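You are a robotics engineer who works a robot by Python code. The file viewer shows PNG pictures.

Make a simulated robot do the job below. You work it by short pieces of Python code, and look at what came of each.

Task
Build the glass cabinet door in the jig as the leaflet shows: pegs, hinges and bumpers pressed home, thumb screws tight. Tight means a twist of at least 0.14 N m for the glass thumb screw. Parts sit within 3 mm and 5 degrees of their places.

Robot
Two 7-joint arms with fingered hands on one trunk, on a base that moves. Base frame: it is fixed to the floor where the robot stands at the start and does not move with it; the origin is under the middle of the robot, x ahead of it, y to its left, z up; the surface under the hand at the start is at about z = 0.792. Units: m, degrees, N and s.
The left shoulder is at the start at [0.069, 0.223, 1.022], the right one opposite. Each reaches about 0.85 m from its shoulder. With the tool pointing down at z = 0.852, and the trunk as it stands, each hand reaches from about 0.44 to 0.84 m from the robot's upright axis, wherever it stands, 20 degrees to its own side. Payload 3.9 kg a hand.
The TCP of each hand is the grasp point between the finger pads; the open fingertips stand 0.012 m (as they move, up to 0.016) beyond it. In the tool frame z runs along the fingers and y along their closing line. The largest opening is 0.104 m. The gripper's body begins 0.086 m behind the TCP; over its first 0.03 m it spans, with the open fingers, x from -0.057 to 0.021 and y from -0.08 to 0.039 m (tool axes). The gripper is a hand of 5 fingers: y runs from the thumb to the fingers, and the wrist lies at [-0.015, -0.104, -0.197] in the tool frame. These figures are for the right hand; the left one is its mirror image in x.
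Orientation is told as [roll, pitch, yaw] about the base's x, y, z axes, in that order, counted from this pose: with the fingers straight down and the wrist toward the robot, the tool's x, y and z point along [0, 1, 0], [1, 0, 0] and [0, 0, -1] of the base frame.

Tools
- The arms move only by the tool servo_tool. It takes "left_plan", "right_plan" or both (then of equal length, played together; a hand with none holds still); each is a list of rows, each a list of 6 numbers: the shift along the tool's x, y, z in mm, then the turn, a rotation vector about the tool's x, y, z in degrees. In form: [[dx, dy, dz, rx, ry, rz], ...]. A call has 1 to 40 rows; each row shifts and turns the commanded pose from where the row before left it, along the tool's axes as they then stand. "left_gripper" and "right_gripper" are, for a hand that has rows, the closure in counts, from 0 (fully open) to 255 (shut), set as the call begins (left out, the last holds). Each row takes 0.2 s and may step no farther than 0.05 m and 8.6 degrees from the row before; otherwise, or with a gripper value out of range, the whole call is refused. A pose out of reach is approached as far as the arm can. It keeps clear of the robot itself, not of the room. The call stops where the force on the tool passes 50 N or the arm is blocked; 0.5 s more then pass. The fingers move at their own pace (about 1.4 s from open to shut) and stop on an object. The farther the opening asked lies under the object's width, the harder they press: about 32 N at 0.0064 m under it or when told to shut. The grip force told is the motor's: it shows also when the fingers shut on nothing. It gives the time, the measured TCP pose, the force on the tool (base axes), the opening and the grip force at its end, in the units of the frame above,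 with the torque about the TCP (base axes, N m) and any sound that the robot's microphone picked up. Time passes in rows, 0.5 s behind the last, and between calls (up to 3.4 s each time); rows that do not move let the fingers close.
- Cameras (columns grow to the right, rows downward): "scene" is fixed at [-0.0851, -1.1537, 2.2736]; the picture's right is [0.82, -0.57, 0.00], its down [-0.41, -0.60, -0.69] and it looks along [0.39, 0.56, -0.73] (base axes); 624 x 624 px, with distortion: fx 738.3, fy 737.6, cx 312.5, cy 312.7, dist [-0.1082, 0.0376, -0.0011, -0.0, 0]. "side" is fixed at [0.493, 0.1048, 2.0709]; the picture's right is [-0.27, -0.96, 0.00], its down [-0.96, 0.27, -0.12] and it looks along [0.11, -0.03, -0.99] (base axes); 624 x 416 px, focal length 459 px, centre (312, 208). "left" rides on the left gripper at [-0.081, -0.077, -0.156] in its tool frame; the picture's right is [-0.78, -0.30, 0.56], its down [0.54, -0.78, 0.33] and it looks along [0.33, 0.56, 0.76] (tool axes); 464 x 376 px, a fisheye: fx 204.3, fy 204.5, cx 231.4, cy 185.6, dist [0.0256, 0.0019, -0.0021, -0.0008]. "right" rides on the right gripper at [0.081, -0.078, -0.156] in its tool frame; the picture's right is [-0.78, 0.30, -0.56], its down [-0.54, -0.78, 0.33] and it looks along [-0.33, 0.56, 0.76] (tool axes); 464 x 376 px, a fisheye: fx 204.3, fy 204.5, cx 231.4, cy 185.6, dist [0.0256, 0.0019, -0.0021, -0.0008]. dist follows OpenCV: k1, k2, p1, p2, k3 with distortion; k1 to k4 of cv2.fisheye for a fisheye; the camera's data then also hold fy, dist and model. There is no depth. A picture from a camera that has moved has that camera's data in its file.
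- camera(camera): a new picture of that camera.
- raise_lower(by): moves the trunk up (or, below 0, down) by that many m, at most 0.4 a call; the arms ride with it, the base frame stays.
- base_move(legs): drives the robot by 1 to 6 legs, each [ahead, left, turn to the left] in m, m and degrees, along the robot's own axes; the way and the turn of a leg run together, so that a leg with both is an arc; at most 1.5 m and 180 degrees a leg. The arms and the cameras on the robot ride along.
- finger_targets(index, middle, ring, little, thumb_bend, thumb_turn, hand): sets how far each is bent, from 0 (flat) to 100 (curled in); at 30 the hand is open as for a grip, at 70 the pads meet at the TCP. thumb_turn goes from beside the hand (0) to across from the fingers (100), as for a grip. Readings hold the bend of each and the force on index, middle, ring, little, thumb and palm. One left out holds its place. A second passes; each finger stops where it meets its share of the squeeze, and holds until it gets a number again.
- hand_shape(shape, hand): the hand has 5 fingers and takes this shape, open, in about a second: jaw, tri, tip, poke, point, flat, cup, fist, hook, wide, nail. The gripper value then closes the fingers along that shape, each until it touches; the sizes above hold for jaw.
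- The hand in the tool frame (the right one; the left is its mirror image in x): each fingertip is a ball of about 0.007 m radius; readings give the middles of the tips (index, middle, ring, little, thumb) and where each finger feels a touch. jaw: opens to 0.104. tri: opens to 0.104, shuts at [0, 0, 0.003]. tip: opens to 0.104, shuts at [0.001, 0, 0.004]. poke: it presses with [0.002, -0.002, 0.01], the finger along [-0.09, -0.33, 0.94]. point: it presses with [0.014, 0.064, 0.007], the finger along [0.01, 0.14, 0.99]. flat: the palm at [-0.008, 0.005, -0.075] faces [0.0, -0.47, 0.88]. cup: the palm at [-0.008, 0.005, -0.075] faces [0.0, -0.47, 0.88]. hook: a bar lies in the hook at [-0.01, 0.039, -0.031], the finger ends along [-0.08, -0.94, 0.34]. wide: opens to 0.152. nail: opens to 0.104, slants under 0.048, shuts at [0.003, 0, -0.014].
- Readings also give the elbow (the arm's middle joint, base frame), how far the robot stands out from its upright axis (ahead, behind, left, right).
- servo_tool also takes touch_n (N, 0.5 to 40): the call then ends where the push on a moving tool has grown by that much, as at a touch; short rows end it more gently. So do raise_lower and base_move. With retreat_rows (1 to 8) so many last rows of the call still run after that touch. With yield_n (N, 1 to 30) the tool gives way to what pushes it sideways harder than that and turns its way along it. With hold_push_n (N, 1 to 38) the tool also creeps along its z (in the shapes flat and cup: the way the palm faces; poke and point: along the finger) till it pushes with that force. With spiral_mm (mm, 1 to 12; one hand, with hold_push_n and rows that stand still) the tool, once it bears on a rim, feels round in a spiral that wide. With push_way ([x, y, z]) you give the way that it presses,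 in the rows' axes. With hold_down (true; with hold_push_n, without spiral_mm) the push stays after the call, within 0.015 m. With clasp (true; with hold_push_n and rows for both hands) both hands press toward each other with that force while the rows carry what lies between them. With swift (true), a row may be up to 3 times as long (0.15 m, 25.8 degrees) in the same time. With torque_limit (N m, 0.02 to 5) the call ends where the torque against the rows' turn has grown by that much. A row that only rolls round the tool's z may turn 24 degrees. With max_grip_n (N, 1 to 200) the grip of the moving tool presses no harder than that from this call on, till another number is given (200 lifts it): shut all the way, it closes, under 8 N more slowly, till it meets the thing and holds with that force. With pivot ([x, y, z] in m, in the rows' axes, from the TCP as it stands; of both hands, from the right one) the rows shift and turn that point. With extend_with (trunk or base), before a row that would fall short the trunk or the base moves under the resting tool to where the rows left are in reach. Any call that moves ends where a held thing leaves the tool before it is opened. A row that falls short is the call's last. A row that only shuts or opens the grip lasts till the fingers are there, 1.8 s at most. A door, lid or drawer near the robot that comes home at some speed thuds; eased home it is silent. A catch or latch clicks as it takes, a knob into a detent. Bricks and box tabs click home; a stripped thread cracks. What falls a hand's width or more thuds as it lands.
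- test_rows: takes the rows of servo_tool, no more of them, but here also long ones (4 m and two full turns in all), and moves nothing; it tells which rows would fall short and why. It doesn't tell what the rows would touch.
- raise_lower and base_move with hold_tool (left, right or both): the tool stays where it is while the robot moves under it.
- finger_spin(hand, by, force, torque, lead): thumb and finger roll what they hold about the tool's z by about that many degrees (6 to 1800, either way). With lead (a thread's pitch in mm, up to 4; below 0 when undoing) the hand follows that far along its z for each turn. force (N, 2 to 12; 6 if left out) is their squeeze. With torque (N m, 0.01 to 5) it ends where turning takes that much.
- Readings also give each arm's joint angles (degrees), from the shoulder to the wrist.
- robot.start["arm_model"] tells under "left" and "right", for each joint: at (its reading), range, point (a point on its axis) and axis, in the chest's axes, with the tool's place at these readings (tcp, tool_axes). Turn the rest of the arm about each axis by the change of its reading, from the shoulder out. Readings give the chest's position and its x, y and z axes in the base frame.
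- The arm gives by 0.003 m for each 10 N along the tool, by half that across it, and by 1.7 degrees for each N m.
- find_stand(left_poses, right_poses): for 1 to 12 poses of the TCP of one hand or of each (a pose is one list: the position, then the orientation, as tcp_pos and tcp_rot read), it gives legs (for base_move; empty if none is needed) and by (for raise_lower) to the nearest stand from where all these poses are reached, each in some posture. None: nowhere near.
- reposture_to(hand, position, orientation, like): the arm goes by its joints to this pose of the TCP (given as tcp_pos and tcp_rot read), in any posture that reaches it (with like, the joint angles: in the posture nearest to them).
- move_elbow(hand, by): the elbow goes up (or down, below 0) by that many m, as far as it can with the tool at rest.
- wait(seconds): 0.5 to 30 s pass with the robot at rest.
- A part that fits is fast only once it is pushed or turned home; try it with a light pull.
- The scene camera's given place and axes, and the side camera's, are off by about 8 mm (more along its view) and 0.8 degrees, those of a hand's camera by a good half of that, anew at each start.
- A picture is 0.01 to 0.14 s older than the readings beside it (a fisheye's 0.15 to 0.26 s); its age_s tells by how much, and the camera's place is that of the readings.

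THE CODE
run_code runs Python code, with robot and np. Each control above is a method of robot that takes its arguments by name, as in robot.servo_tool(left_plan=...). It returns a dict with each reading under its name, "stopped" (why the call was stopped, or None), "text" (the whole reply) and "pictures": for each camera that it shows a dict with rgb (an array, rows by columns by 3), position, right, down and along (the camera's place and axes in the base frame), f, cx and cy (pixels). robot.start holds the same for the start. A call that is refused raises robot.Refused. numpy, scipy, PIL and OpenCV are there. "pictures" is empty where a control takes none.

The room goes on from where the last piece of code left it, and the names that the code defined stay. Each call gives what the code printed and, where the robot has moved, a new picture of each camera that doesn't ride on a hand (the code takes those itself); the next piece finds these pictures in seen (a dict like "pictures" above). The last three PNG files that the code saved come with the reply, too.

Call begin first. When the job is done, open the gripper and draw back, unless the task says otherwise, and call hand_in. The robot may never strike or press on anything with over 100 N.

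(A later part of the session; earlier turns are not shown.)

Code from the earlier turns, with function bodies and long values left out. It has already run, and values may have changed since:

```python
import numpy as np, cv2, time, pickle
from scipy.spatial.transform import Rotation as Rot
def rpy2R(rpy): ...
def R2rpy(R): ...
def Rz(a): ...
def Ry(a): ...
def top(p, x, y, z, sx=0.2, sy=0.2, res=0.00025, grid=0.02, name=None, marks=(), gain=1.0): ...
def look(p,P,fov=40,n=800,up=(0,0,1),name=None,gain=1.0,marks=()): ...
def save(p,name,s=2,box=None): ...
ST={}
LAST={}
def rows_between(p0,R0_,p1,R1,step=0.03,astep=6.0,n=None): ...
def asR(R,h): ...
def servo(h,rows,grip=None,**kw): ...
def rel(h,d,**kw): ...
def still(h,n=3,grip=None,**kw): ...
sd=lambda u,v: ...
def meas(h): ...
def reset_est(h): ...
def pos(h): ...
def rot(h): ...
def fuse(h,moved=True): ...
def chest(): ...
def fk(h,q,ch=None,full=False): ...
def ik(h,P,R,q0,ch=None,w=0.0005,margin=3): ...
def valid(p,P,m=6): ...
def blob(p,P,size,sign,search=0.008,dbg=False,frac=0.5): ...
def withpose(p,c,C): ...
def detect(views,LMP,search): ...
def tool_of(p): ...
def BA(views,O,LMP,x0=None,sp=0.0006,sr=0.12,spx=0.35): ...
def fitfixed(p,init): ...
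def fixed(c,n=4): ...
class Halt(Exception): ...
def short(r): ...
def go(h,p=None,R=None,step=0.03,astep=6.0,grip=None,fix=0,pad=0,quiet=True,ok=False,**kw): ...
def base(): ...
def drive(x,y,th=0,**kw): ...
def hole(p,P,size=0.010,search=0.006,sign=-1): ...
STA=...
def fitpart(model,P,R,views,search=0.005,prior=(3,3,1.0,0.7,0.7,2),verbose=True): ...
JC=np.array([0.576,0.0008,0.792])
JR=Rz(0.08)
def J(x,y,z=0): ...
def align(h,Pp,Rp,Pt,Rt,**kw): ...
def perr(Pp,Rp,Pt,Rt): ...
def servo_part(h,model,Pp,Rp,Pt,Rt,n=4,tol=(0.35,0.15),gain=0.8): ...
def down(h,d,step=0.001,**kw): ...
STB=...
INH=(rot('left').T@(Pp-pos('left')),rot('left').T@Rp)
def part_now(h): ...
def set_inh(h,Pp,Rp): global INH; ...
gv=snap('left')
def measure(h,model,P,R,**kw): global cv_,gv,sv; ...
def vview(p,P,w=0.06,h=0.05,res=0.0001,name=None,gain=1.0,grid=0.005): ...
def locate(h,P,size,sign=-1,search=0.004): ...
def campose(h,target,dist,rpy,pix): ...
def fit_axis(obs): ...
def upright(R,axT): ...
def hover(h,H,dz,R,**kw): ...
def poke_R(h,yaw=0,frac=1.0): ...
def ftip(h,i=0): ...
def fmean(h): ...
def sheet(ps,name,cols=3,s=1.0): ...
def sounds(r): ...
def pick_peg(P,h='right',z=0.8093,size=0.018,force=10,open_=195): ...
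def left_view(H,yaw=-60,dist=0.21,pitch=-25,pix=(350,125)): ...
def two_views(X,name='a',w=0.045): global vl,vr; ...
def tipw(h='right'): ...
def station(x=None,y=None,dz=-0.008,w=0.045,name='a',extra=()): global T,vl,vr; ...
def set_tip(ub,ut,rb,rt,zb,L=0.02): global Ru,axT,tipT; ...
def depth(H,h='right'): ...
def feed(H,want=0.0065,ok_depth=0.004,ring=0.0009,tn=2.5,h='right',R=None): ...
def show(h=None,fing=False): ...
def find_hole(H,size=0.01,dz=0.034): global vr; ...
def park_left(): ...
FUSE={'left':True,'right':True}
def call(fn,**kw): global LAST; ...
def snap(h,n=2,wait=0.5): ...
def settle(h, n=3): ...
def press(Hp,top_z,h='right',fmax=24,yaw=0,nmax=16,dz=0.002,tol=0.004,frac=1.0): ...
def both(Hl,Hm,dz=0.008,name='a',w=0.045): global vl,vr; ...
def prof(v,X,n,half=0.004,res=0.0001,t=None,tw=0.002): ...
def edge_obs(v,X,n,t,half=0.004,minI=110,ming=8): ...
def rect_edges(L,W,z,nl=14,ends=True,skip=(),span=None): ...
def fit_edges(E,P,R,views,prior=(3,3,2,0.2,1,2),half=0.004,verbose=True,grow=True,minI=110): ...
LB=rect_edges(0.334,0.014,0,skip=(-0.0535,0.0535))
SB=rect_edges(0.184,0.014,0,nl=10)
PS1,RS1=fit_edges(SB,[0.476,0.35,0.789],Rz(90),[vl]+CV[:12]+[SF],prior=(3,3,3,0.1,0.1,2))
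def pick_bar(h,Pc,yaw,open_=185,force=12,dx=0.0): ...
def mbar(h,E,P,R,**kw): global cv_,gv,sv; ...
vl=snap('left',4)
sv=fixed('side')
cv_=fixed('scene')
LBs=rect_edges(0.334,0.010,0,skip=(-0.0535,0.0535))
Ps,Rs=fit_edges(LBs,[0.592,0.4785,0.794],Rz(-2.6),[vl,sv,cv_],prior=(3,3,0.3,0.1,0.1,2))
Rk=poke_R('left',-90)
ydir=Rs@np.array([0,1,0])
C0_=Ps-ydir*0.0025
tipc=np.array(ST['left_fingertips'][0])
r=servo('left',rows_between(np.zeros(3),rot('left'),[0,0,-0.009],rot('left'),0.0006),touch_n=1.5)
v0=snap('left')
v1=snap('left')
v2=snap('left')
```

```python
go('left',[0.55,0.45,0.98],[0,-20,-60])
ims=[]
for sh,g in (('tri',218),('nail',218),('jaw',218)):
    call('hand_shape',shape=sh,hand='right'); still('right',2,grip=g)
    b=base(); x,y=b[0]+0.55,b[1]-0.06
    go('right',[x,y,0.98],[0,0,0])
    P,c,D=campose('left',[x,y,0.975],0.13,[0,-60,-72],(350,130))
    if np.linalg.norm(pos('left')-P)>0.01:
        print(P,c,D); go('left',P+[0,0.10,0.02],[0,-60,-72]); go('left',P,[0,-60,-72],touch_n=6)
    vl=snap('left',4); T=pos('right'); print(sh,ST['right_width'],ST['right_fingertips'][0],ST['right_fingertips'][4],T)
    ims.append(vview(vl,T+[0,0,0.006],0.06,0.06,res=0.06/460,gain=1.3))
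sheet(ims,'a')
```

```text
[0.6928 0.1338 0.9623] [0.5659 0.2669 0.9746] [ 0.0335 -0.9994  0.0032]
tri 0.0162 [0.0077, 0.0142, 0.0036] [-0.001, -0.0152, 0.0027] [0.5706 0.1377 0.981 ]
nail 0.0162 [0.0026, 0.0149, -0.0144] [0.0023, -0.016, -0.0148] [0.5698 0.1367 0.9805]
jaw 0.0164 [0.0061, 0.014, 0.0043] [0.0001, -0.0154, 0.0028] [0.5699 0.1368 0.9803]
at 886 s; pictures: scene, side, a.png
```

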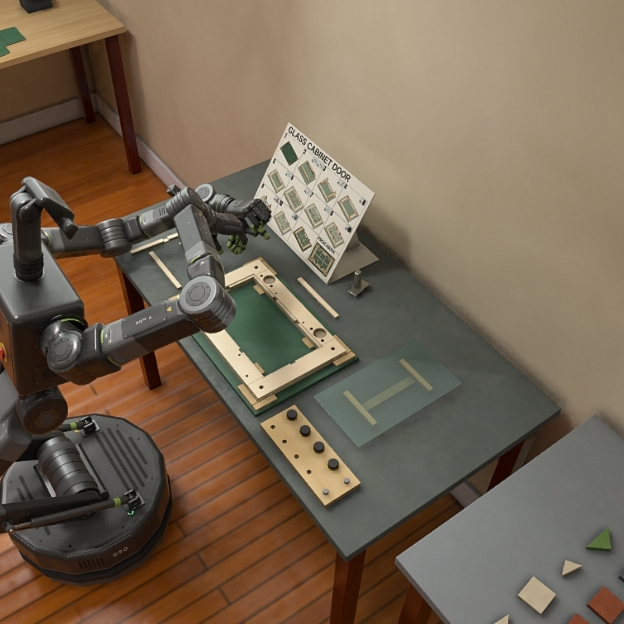

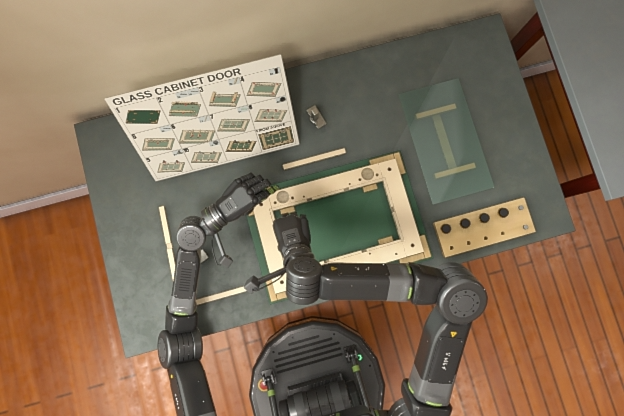

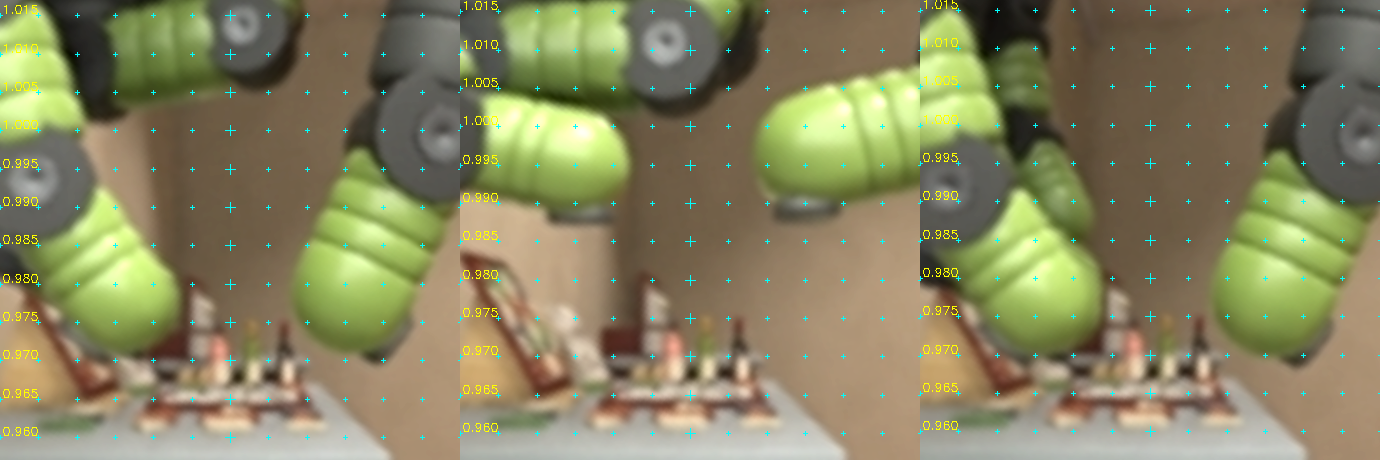

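```python
go('left',pos('left')+[-0.05,0.12,0.03]); go('right',[0.48,-0.08,1.03],[0,0,0])
call('hand_shape',shape='tri',hand='left')
go('left',[0.60,0.47,0.90],[0,0,-90],grip=205)
PL,RL=mbar('left',LB,[0.592,0.464,0.79],Rz(-3.5),half=0.008,prior=(4,6,0.3,0.1,0.1,3))
PL,RL=fit_edges(LB,PL,RL,[gv,sv,cv_],prior=(3,3,0.3,0.1,0.1,2))
yawL=Rot.from_matrix(RL).as_euler('xyz',degrees=True)[2]
def pick_bar(h,Pc,yaw,open_=208,force=6,dx=0.0):
    if ST[h+'_shape']!='tri': call('hand_shape',shape='tri',hand=h)
    R=rpy2R([0,0,yaw]); P=np.array([Pc[0],Pc[1],0.7917])+R@np.array([dx,0.0007,0])
    go(h,P+[0,0,0.09],R,grip=open_); go(h,P+[0,0,0.03],R,step=0.012,touch_n=3); go(h,P+[0,0,0.006],R,step=0.005,touch_n=3)
    r=go(h,P-[0,0,0.004],R,step=0.0007,touch_n=3.5,ok=True); still(h,3); print('down',pos(h),meas(h)[0],fmean(h),LAST.get(h+'_touch'))
    still(h,5,grip=255,max_grip_n=force); print('shut',meas(h)[0],fmean(h)); show(h,True)
def hold_test(h,E,P,R,n=4,dt=2.0):
    for i in range(n):
        call('wait',seconds=dt); v=snap(h,2,0); P,R=fit_edges(E,P,R,[v],prior=(0.5,2,2,0.1,1,2),verbose=False)
        print(ST['time'],(rot(h).T@(P-pos(h))*1000).round(2),ST[h+'_width'],ST[h+'_grip_force'],LAST.get(h+'_touch'))
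    return v
pick_bar('left',PL,yawL-90)
rel('left',[0,0,0.007],step=0.002); settle('left',2)
v=hold_test('left',LB,PL+[0,0,0.005],RL); look(v,pos('left'),30,600,name='a')
```

```text
edges [0.5921 0.4655 0.7901] [ 0.    0.02 -2.49] grow -0.08 n [19, 28, 28] med 0.44
edges [0.5921 0.4655 0.7902] [ 0.    0.03 -2.49] grow -0.08 n [19, 28, 28] med 0.4
left p=[0.5909, 0.4665, 0.7921] r=[-0.2, 0.2, -92.5] F=[0.2, 0.0, 0.0] T=[0.02, 0.04, 0.01] w=0.0198 g=0.1
   STOPPED: stopped in row 13 (left hand): the force on the tool changed by as much as was asked; the commanded pose now l
down [0.5919 0.4649 0.7922] [0.5909 0.4665 0.7921] [ 0.46 -0.08  1.04] [None, None, None, None, [-0.0031, -0.0205, 0.0121]]
shut [0.5909 0.4665 0.7921] [0.06 0.12 1.09]
left p=[0.5909, 0.4665, 0.7921] r=[-0.2, 0.1, -92.5] F=[0.3, 0.4, 0.2] T=[0.02, -0.04, -0.02] w=0.01 g=6.0
   ff=[2.6, 3.8, 0.1, 0.1, 6.9, 0.1] tips=[[-0.0087, 0.012, 0.0037], [0.0094, 0.0118, 0.004], [0.0253, -0.0072, -0.063], [0.0365, -0.0074, -0.0689], [-0.0006, -0.0129, 0.0029]] touch=[[-0.0094, 0.0073, 0.0034], [0.0092, 0.0074, 0.0036], None, None, [0.0009, -0.0086, 0.0038]]
908.0 [0.03 0.17 4.02] 0.0098 5.8 [[-0.0094, 0.0056, 0.0038], [0.0085, 0.0066, 0.003], None, None, [0.0003, -0.0083, 0.0032]]
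910.0 [ 0.09 -0.05  4.66] 0.0099 6.1 [[-0.0093, 0.0059, 0.0047], [0.009, 0.0062, 0.0035], None, None, [-0.0001, -0.0081, 0.003]]
912.0 [ 0.09 -0.09  4.64] 0.0099 5.8 [[-0.009, 0.0049, 0.0032], [0.0091, 0.0063, 0.0035], None, None, [0.0004, -0.0078, 0.0037]]
914.0 [ 0.09 -0.11  4.6 ] 0.0099 5.9 [[-0.0089, 0.0063, 0.0045], [0.009, 0.0057, 0.0031], None, None, [0.0002, -0.0083, 0.0023]]
at 914 s; pictures: scene, side, a.png
```

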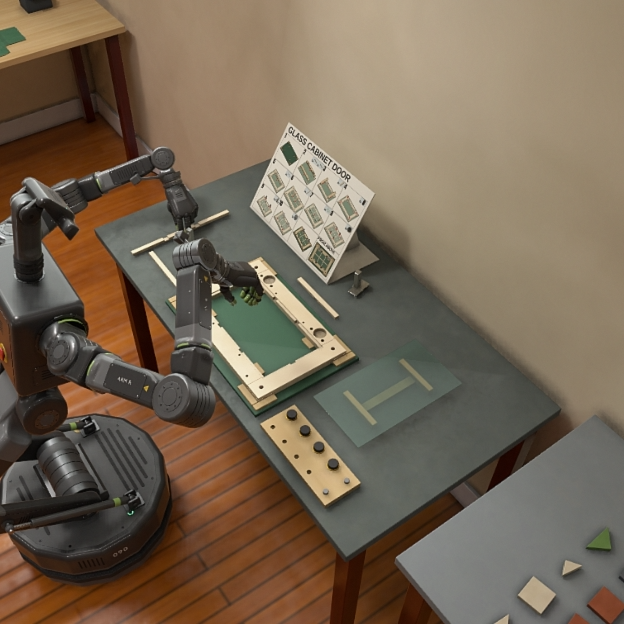

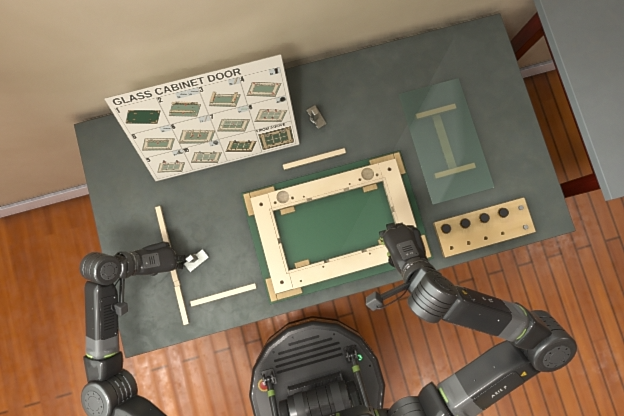

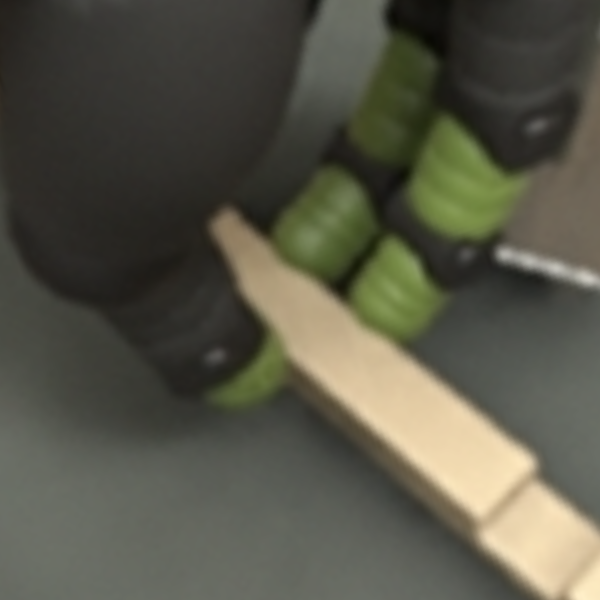

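```python
Pp,Rp=mbar('left',LB,PL+[0,0,0.005],RL); set_inh('left',Pp,Rp); print(INH[0])
rel('left',[0,0.012,0.03],step=0.008); print(ST['left_width'],LAST.get('left_touch'))
rel('left',[0,0,0.04],step=0.01); print(ST['left_width'],LAST.get('left_touch'))
go('left',[0.59,0.40,0.872],[0,0,0],step=0.015,astep=4); print(ST['left_width'],LAST.get('left_touch'))
go('left',[0.59,0.20,0.872],[0,0,0],step=0.02)
go('left',[0.60,0.20,0.85],[0,0,0],step=0.01)
drive(-0.01,-0.0)
FR={'p1':([0.11,0.185,0.02],0.01),'p2':([0.11,-0.185,0.02],0.01),'p3':([-0.11,0.185,0.02],0.01),'p4':([-0.11,-0.185,0.02],0.01)}
for k,(m,s) in STA.items():
    if k[0]!='e': FR['A'+k]=([m[0]+0.11,m[1],m[2]],s)
for k,(m,s) in STB.items():
    if k[0]!='e': FR['B'+k]=([m[0]-0.11,m[1],m[2]],s)
sv=fixed('side'); cv_=fixed('scene')
FP,FRot=fitpart(FR,JC,JR,[sv,cv_],prior=(3,3,0.1,0.03,0.03,1))
def Fp(x,y,z=0): return FP+FRot@np.array([x,y,z])
RB=FRot@Rz(90)
align('left',*part_now('left'),Fp(0,0,0.04),RB,step=0.01,touch_n=3)
Pp,Rp=mbar('left',LB,*part_now('left'),half=0.006); print(*perr(Pp,Rp,Fp(0,0,0.04),RB)); fit_edges(LB,Pp,Rp,[gv],prior=(3,3,0.3,0.1,0.3,2)); fitpart(FR,FP,FRot,[gv],prior=(3,3,1,0.2,0.2,1))
save(gv,'a'); print(ST['left_width'],LAST.get('left_touch'))
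```

```text
edges [0.5924 0.4659 0.7962] [-0.01 -0.8   0.11] grow -0.06 n [21, 24, 23] med 0.25
[ 0.0003 -0.0011  0.0028]
0.0099 [[-0.0088, 0.0067, 0.003], [0.0085, 0.0057, 0.0033], None, None, [-0.001, -0.0083, 0.0031]]
0.0099 [[-0.0092, 0.0054, 0.0041], [0.0091, 0.0061, 0.0027], None, None, [-0.0001, -0.0084, 0.0025]]
0.0066 [[-0.0088, 0.0063, 0.0038], [0.0079, 0.005, 0.0042], None, None, [0.0003, -0.0083, 0.0057]]
base [-0.0081  0.0032 -0.1   ] [0.0235, 0.0022, 1.0272] None
part [0.5765 0.0011 0.792 ] [0.   0.   0.11] [(0, 'p1', 0.1), (0, 'p2', 0.1), (0, 'p3', 0.1), (0, 'p4', 0.2), (0, 'Ad1', 0.2), (0, 'Ad2', 0.1), (0, 'Ad3', 0.1), (0, 'Ad4', 0.1), (0, 'As1', 0.1), (0, 'As2', 0.1), (0, 'Bb2', 0.0), (1, 'p1', 0.1), (1, 'p2', 0.3), (1, 'p3', 0.1), (1, 'p4', 0.1), (1, 'Ad1', 0.0), (1, 'Ad2', 0.0), (1, 'Ad3', 0.2), (1, 'Ad4', 0.2), (1, 'As1', 0.2), (1, 'As2', 0.2), (1, 'Bb1', 0.1)]
edges [0.575  0.0024 0.8325] [-0.06  1.49 91.35] grow 0.08 n [21, 22, 3] med 0.3
[-1.5579  1.3013  0.5722] [-1.4896 -0.0842  1.2426]
edges [0.575  0.0023 0.8325] [-0.06  1.48 91.34] grow 0.1 n [21] med 0.22
part [0.577  0.0003 0.7924] [0.06 0.05 0.01] [(0, 'p2', 0.2), (0, 'p3', 0.3), (0, 'Ad3', 0.0), (0, 'Ad4', 0.1), (0, 'As2', 0.2), (0, 'Bb1', 0.2), (0, 'Bs1', 0.1), (0, 'Bs2', 0.1)]
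0.0077 [[-0.009, 0.0074, 0.004], [0.0087, 0.0056, 0.0036], None, None, [0.0003, -0.008, 0.0045]]
at 930 s; pictures: scene, side, a.png
```

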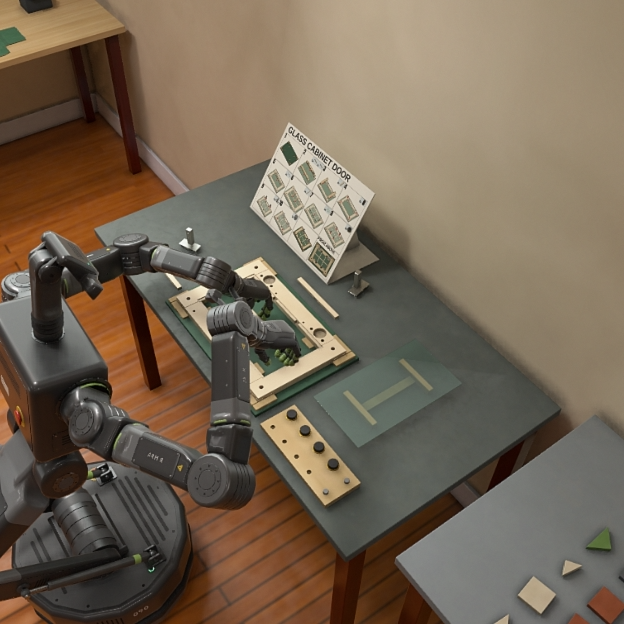

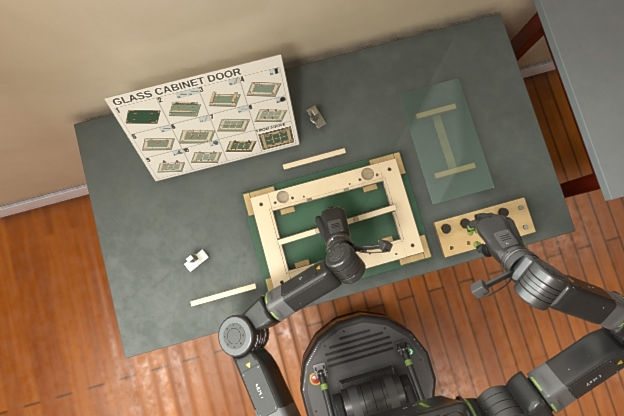

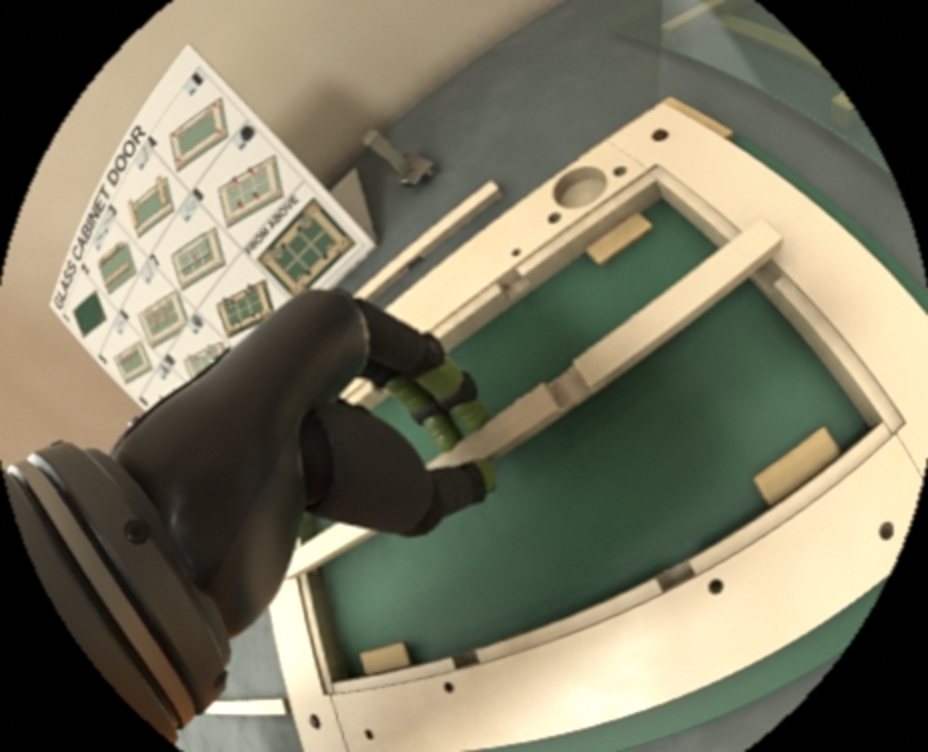

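```python
def servo_bar(h,E,Pp,Rp,Pt,Rt,n=5,tol=(0.4,0.15),gain=0.9,extra=()):
    for i in range(n):
        Rp=Rp@Rot.from_rotvec([-Rot.from_matrix(Rt.T@Rp).as_rotvec()[0],0,0]).as_matrix()
        e,a=perr(Pp,Rp,Pt,Rt)
        if np.abs(e[:2]).max()<tol[0] and abs(a[2])<tol[1] and np.abs(a[:2]).max()<0.6 and abs(e[2])<1: break
        P1=Pp+(Pt-Pp)*(gain if np.abs(e).max()<2 else 1); R1=Rot.from_rotvec(-np.radians(a)*gain).as_matrix()@Rp
        align(h,Pp,Rp,P1,R1,step=0.003,astep=0.4,touch_n=2.5)
        Pp,Rp=mbar(h,E,P1,R1,verbose=False); print('err',*[x.round(2) for x in perr(Pp,Rp,Pt,Rt)],ST[h+'_width'])
    return Pp,Rp
Pt=Fp(0,0,0.033)
Pp,Rp=servo_bar('left',LB,Pp,Rp,Pt,RB,n=2)
go('right',[0.50,-0.30,0.95],[0,-10,60],grip=220)
P,c,D=campose('right',Fp(0,-0.166,0.025),0.17,[0,-25,70],(115,130)); print(P,c,D); P[2]=max(P[2],0.85)
go('right',P,[0,-25,70],touch_n=4)
vr=snap('right',3); look(vr,Fp(0,-0.166,0.022),18,600,name='a',gain=1.2); print(vr['position'],ST['left_width'])
```

```text
err [ 0.19 -0.67 -0.91] [-0.29 -0.01  0.01] 0.0077
err [ 0.12  0.12 -0.98] [-0.11 -0.01  0.  ] 0.0077
[ 0.6929 -0.2035  0.8043] [ 0.5742 -0.3075  0.9095] [ 0.0155  0.8387 -0.5444]
[ 0.5747 -0.3071  0.9545] 0.0077
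at 946 s; pictures: scene, side, a.png
```

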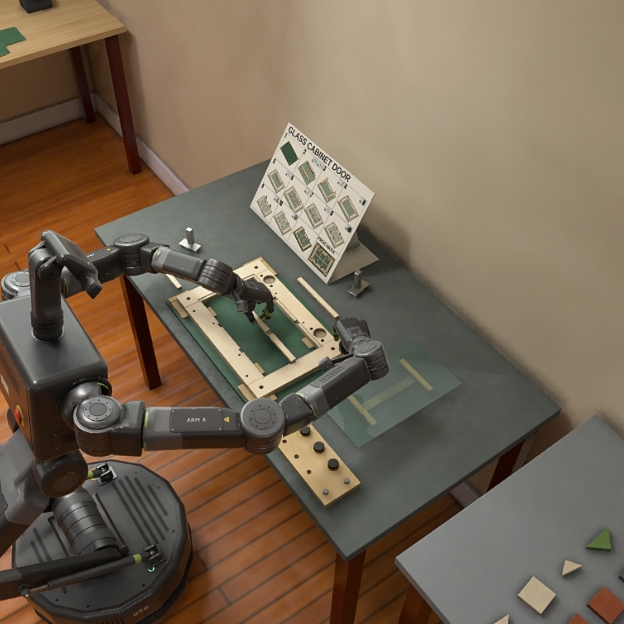

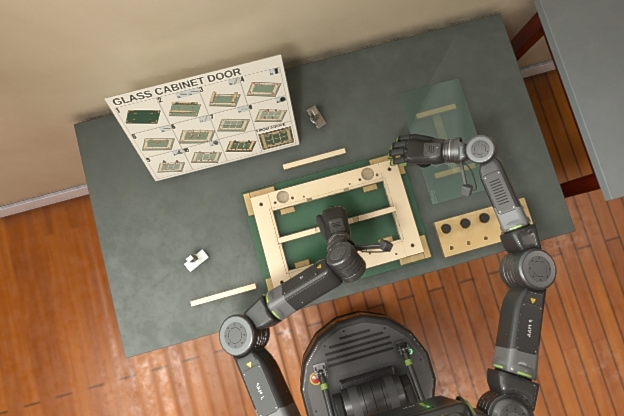

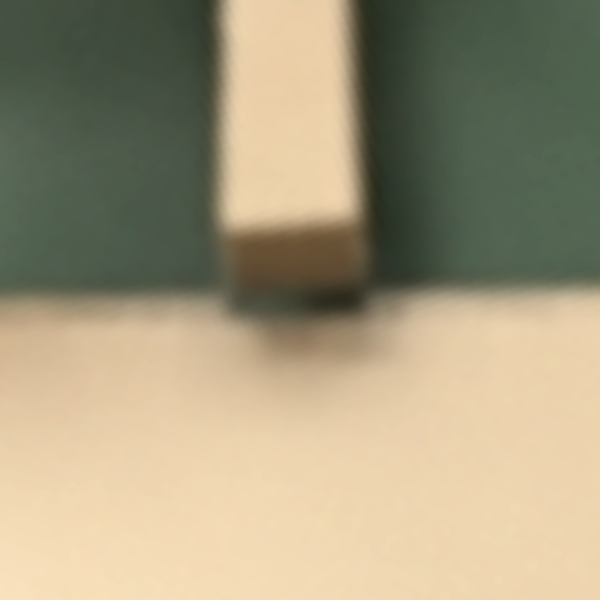

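```python
align('left',Pp,RB,Pp,Ry(6)@RB,step=0.003,astep=1)
Pp,Rp=mbar('left',LB,Pp,RB)
Pp,Rp=servo_bar('left',LB,Pp,Rp,Fp(0,0,0.032),RB,n=3)
vr=snap('right',2); i0=look(vr,Fp(0,-0.166,0.018),18,450,gain=1.2)['rgb']
FUSE['left']=False; z0=pos('left')[2]
down('left',0.0175,step=0.001,touch_n=2.5); call('wait',seconds=0.5); print('went',z0-pos('left')[2],fmean('left'))
Pp,Rp=mbar('left',LB,Pp-[0,0,z0-pos('left')[2]],Rp); print(*perr(Pp,Rp,Fp(0,0,0.016),RB))
vr=snap('right',2); sheet([i0,look(vr,Fp(0,-0.166,0.018),18,450,gain=1.2)['rgb'],look(gv,Fp(0,-0.166,0.016),18,450)['rgb']],'a')
```

```text
edges [0.5768 0.0007 0.8233] [ 0.01  0.26 90.2 ] grow -0.13 n [19, 24, 16] med 0.51
left p=[0.5791, 0.0002, 0.8178] r=[0.2, 6.1, -3.7] F=[-0.1, 0.7, 0.6] T=[0.02, -0.02, 0.0] w=0.0082 g=6.1
   STOPPED: stopped in row 13 (left hand): the force on the tool changed by as much as was asked; the commanded pose now l
went 0.01010580801617389 [0.31 0.68 0.99]
edges [0.5766 0.0012 0.8138] [ 0.01  2.44 90.23] grow -0.13 n [25, 22, 17] med 0.53
[0.0321 0.089  5.8843] [-2.4395 -0.0014  0.1219]
at 954 s; pictures: scene, side, a.png
```

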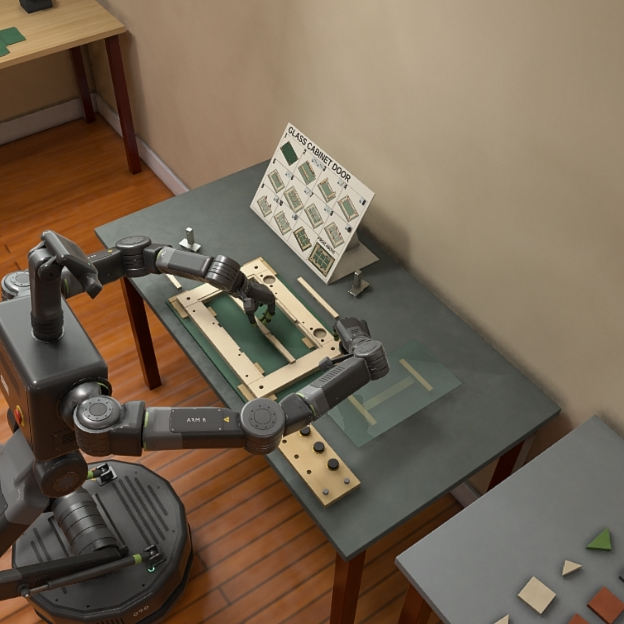

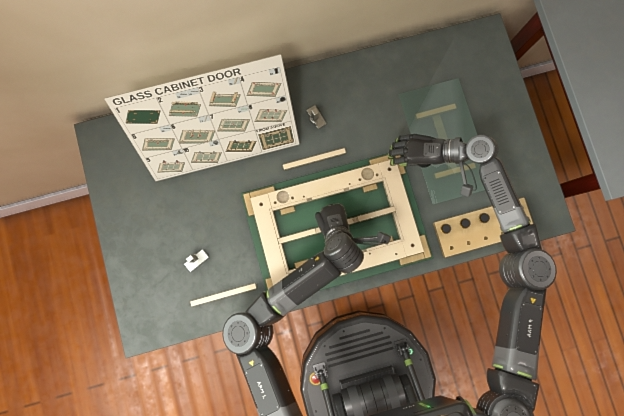

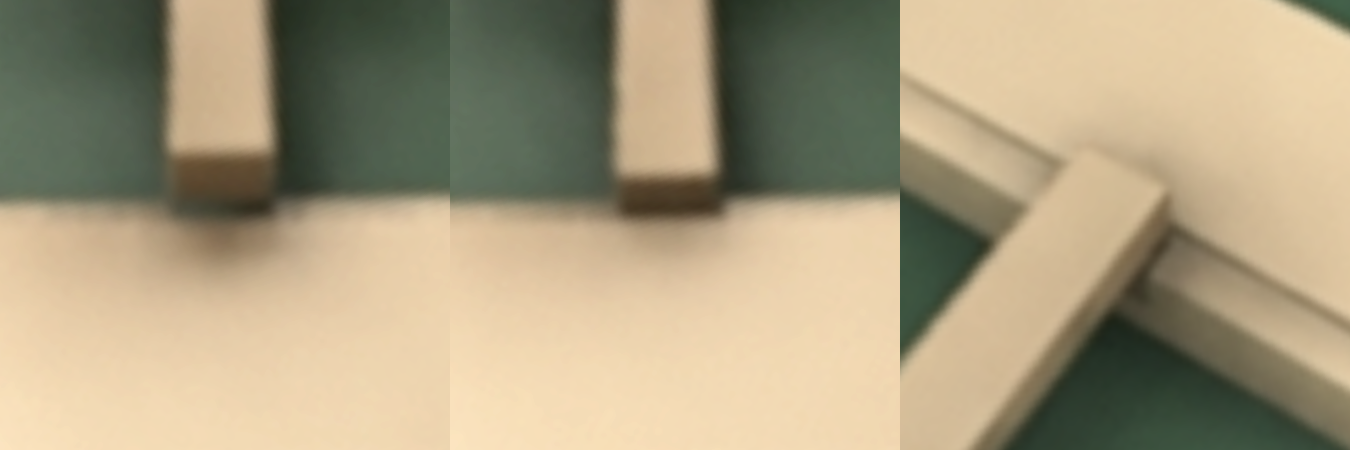

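```python
go('left',pos('left')+[-0.0006,0,0],Rz(-0.5)@rot('left'),step=0.0003,astep=0.15); call('wait',seconds=0.5); print(fmean('left'))
z0=pos('left')[2]
down('left',0.007,step=0.0007,touch_n=2.5); call('wait',seconds=0.5); print('went',z0-pos('left')[2],fmean('left'))
Pp,Rp=mbar('left',LB,Pp-[0,0,z0-pos('left')[2]],RB,prior=(3,3,2,0.3,2,2)); print(*perr(Pp,Rp,Fp(0,0,0.016),RB))
vr=snap('right',2); sheet([look(sv,Fp(0,0.166,0.016),4,450)['rgb'],look(vr,Fp(0,-0.166,0.018),18,450,gain=1.2)['rgb'],look(gv,Fp(0,-0.166,0.016),18,450)['rgb']],'a')
```

```text
[ 0.04  0.31 -0.21]
went 0.007000000000000339 [-0.04  0.74 -0.11]
edges [ 0.5772 -0.      0.8039] [ 0.01  0.34 90.16] grow 0.0 n [23, 24, 14] med 0.52
[ 0.7016 -1.0938 -4.0515] [-0.337   0.0064  0.0597]
at 959 s; pictures: scene, side, a.png
```

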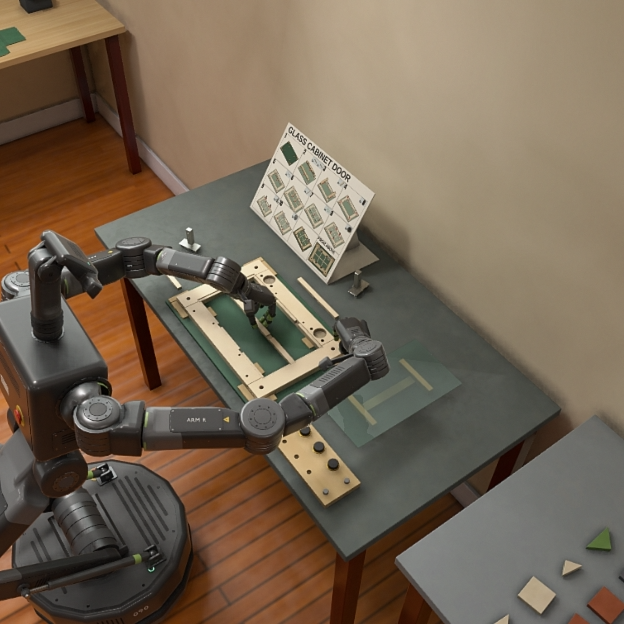

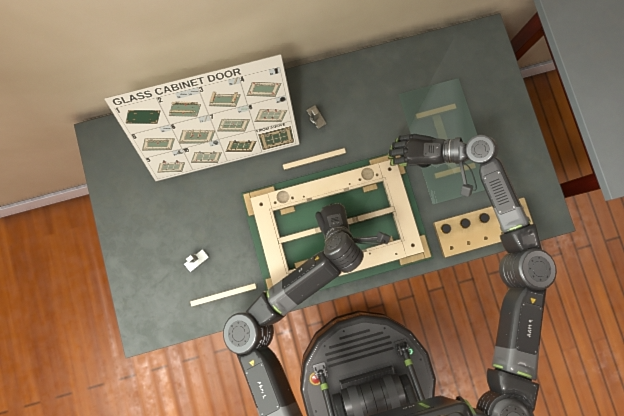

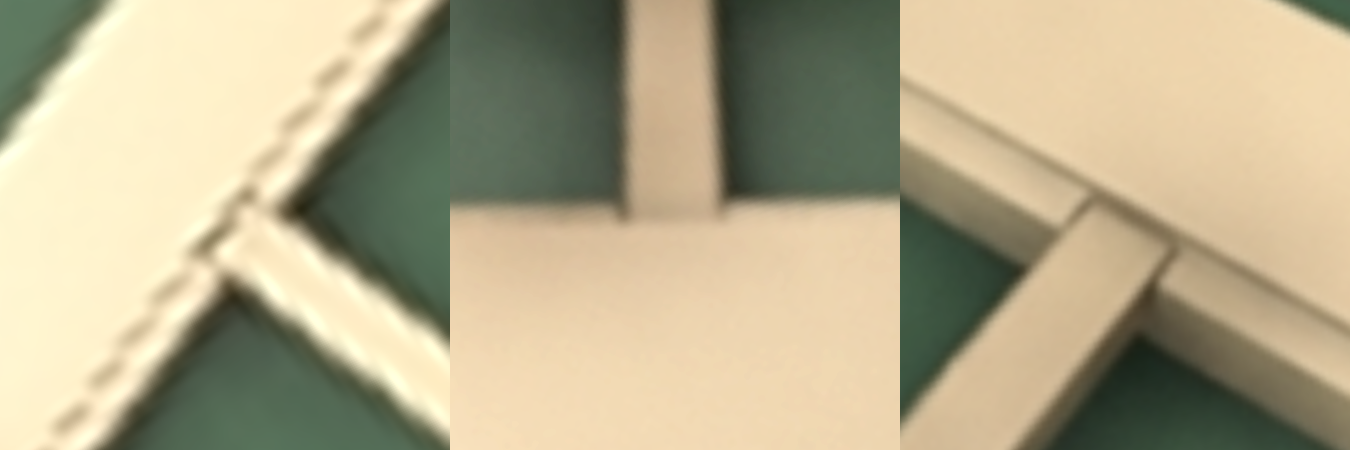

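```python
z0=pos('left')[2]
down('left',0.003,step=0.0005,touch_n=2); call('wait',seconds=0.5); print('went',z0-pos('left')[2],fmean('left'),pos('left'),LAST.get('left_touch'))
still('left',2,grip=195); FUSE['left']=True
rel('left',[0,0,0.03],step=0.006); go('left',[0.55,0.05,0.88],[0,0,0])
go('right',[0.60,-0.25,0.95],[0,-10,30])
Pp,Rp=mbar('left',LB,Fp(0,0,0.015),RB,prior=(3,3,2,0.3,1,2)); print(*perr(Pp,Rp,Fp(0,0,0.016),RB)); fitpart(FR,FP,FRot,[gv],prior=(3,3,1,0.2,0.2,1))
top(gv,0.576,-0.04,0.808,0.22,0.30,0.00025,0.01*2,'a')
```

```text
left p=[0.5781, 0.0014, 0.8118] r=[0.2, 6.1, -4.2] F=[0.1, 0.4, 1.8] T=[-0.02, 0.0, 0.01] w=0.0083 g=5.8
   STOPPED: stopped in row 4 (left hand): the force on the tool changed by as much as was asked; the commanded pose now li
went -0.0010000000000000009 [ 0.78 -0.36  1.05] [0.5774 0.0001 0.8118] [[-0.0089, 0.0065, 0.0043], [0.0078, 0.0051, 0.0039], None, None, [0.0001, -0.0076, 0.0044]]
edges [0.5762 0.0022 0.809 ] [-0.    0.29 90.17] grow 0.06 n [23, 25, 15] med 0.51
[-0.2814  1.0746  1.0546] [-0.2917 -0.0033  0.0667]
part [0.5768 0.0008 0.7932] [-0.   -0.07  0.21] [(0, 'p2', 0.0), (0, 'p3', 0.2), (0, 'Ad3', 0.2), (0, 'Ad4', 0.1), (0, 'As1', 0.3), (0, 'As2', 0.1), (0, 'Bb1', 0.2), (0, 'Bs1', 0.1), (0, 'Bs2', 0.2)]
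at 968 s; pictures: scene, side, a.png
```

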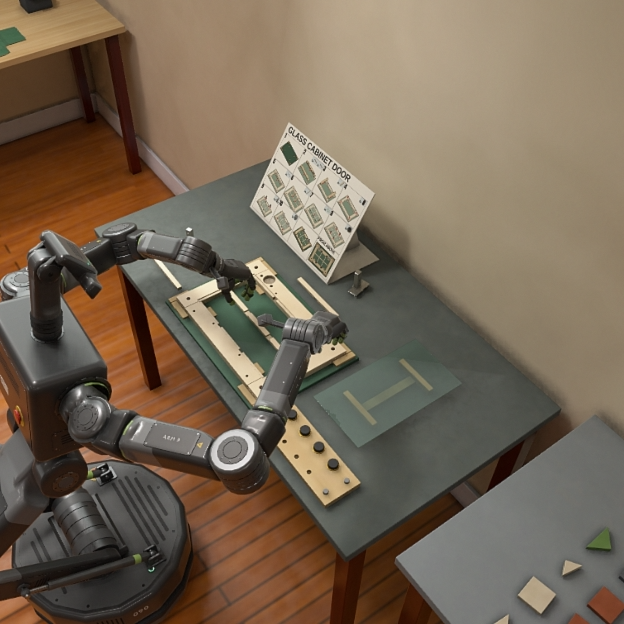

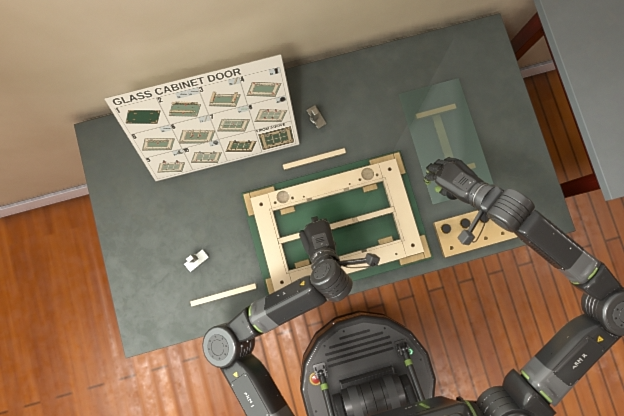

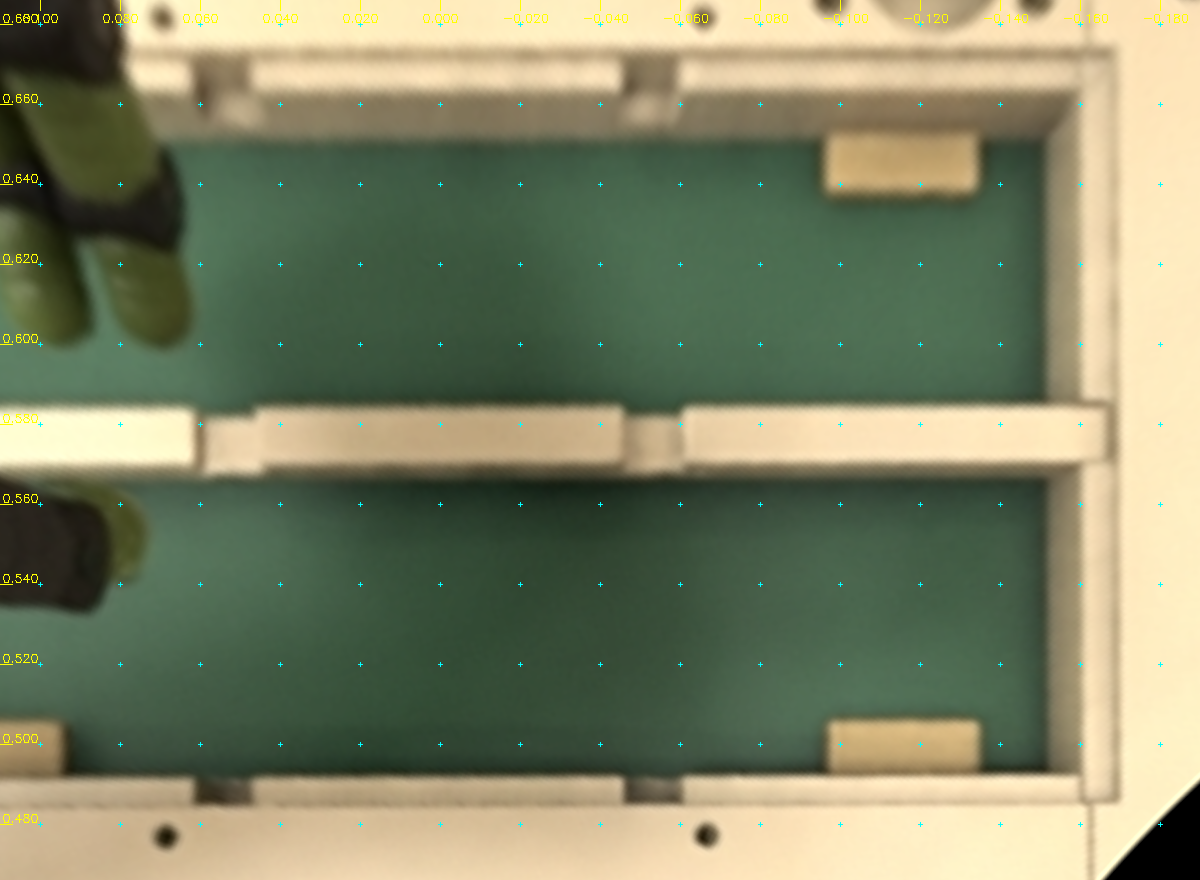

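```python
go('right',[0.48,-0.30,1.03],[0,0,0])
go('left',[0.50,0.25,0.90],[0,0,0],grip=208)
drive(-0.06,0.08)
go('left',[0.475,0.3765,0.885],[0,0,0])
PS1,RS1=mbar('left',SB,PS1,RS1,prior=(3,3,0.3,0.1,0.1,2))
pick_bar('left',PS1,0.1,dx=0.026)
rel('left',[0,0,0.007],step=0.002); settle('left',2)
v=hold_test('left',SB,PS1+[0,0,0.005],RS1,n=2)
Pp,Rp=mbar('left',SB,PS1+[0,0,0.005],RS1); set_inh('left',Pp,Rp); print(INH[0]); look(gv,pos('left')+[0,-0.02,0],40,600,name='a')
```

```text
base [-0.0592  0.0781 -0.1   ] [-0.0306, 0.0783, 1.0275] None
edges [0.4757 0.3516 0.7897] [ 0.01  0.01 90.07] grow 0.04 n [20, 17, 23] med 0.28
left p=[0.4776, 0.3785, 0.7918] r=[0.3, 0.1, 0.0] F=[-0.4, 0.8, 0.3] T=[0.01, 0.0, -0.03] w=0.02 g=0.1
   STOPPED: stopped in row 12 (left hand): the force on the tool changed by as much as was asked; the commanded pose now l
down [0.4763 0.3776 0.7918] [0.476  0.3789 0.793 ] [ 0.2  -0.25  1.88] [None, None, None, None, [-0.0046, -0.0213, 0.0126]]
shut [0.4774 0.3779 0.7931] [-0.29  0.02  2.25]
left p=[0.4774, 0.3779, 0.7931] r=[0.3, 0.0, 0.0] F=[0.6, -0.5, 2.1] T=[0.01, 0.03, -0.03] w=0.007 g=6.1
   ff=[3.3, 4.4, 0.0, 0.0, 9.3, 0.0] tips=[[-0.0089, 0.0106, 0.0038], [0.0075, 0.0121, 0.0041], [0.0252, -0.0071, -0.062], [0.036, -0.0067, -0.0673], [0.0003, -0.0134, 0.0026]] touch=[[-0.009, 0.0058, 0.0048], [0.0082, 0.007, 0.0039], None, None, [-0.0004, -0.0083, 0.0055]]
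990.1 [-27.21  -1.34   0.05] 0.007 6.9 [[-0.0094, 0.0062, 0.0041], [0.0091, 0.0066, 0.0044], None, None, [-0.0003, -0.0078, 0.0038]]
992.1 [-26.68  -1.43   0.99] 0.0065 6.1 [[-0.0084, 0.0057, 0.0043], [0.0086, 0.0057, 0.0036], None, None, [0.0, -0.0085, 0.004]]
edges [0.4762 0.3504 0.7963] [-0.02 -2.16 91.99] grow 0.0 n [17, 17, 19] med 0.23
[-0.0278 -0.001   0.0023]
at 993 s; pictures: scene, side, a.png
```

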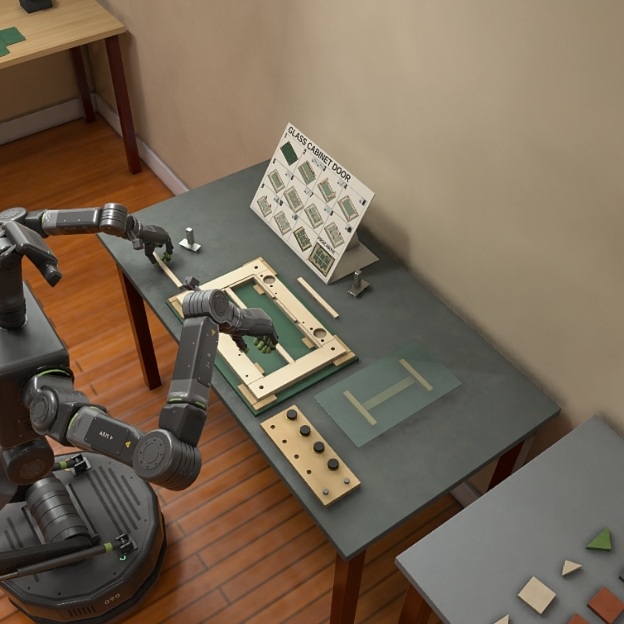

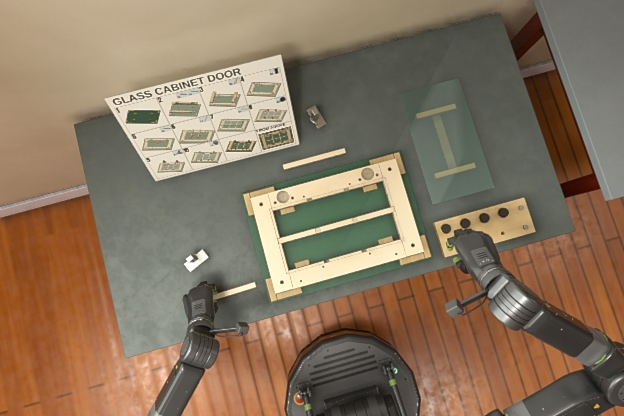

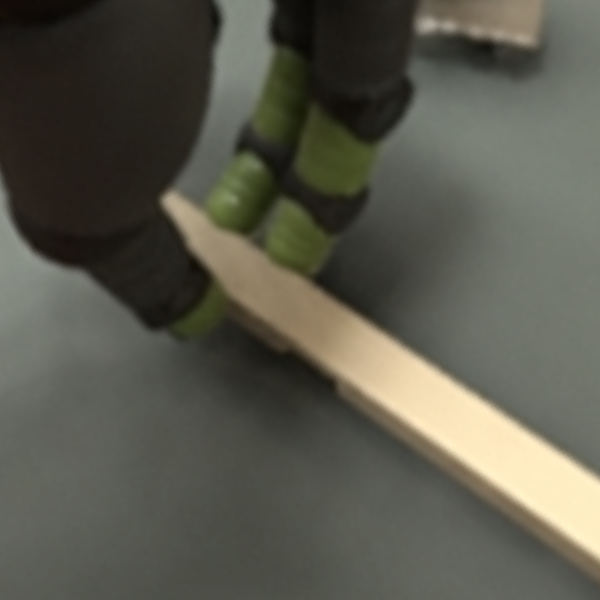

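```python
rel('left',[0,0,0.04],step=0.008)
go('left',[0.49,0.20,0.84],[0,0,0],step=0.015)
go('left',[0.56,0.12,0.84],[0,0,-90],step=0.015,astep=4); print(ST['left_width'],LAST.get('left_touch'))
drive(0.02,-0.04)
Pt=Fp(0,0.0537,0.033); RS=FRot
align('left',*part_now('left'),Fp(0,0.0537,0.038),RS,step=0.01,touch_n=3)
Pp,Rp=mbar('left',SB,*part_now('left'),half=0.005); print(*perr(Pp,Rp,Fp(0,0.0537,0.038),RS)); fitpart(FR,FP,FRot,[gv],prior=(3,3,1,0.2,0.2,1))
save(gv,'a'); print(ST['left_width'],LAST.get('left_touch'),ST['left_joint angles'])
```

```text
0.0062 [[-0.0094, 0.0062, 0.0039], [0.0084, 0.0065, 0.0038], None, None, [0.0004, -0.0083, 0.0045]]
base [ 0.016  -0.0398  0.2   ] [0.0492, -0.0426, 1.0271] None
edges [0.5776 0.0531 0.8279] [ 0.12 -0.26  0.16] grow 0.03 n [14, 15, 15] med 0.22
[ 1.1256 -1.644  -2.0582] [ 0.1202 -0.2603  0.053 ]
part [0.576  0.0016 0.7921] [ 0.08 -0.01  0.12] [(0, 'p2', 0.0), (0, 'p4', 0.3), (0, 'Ad1', 0.2), (0, 'Ad2', 0.1), (0, 'Bb1', 0.2), (0, 'Bb2', 0.1), (0, 'Bs1', 0.1), (0, 'Bs2', 0.1)]
0.0062 [[-0.0093, 0.0059, 0.0039], [0.0091, 0.0059, 0.0041], None, None, [0.0002, -0.0083, 0.004]] [83.7, 24.4, -52.5, 69.3, 93.7, -89.4, -51.6]
at 1008 s; pictures: scene, side, a.png
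```

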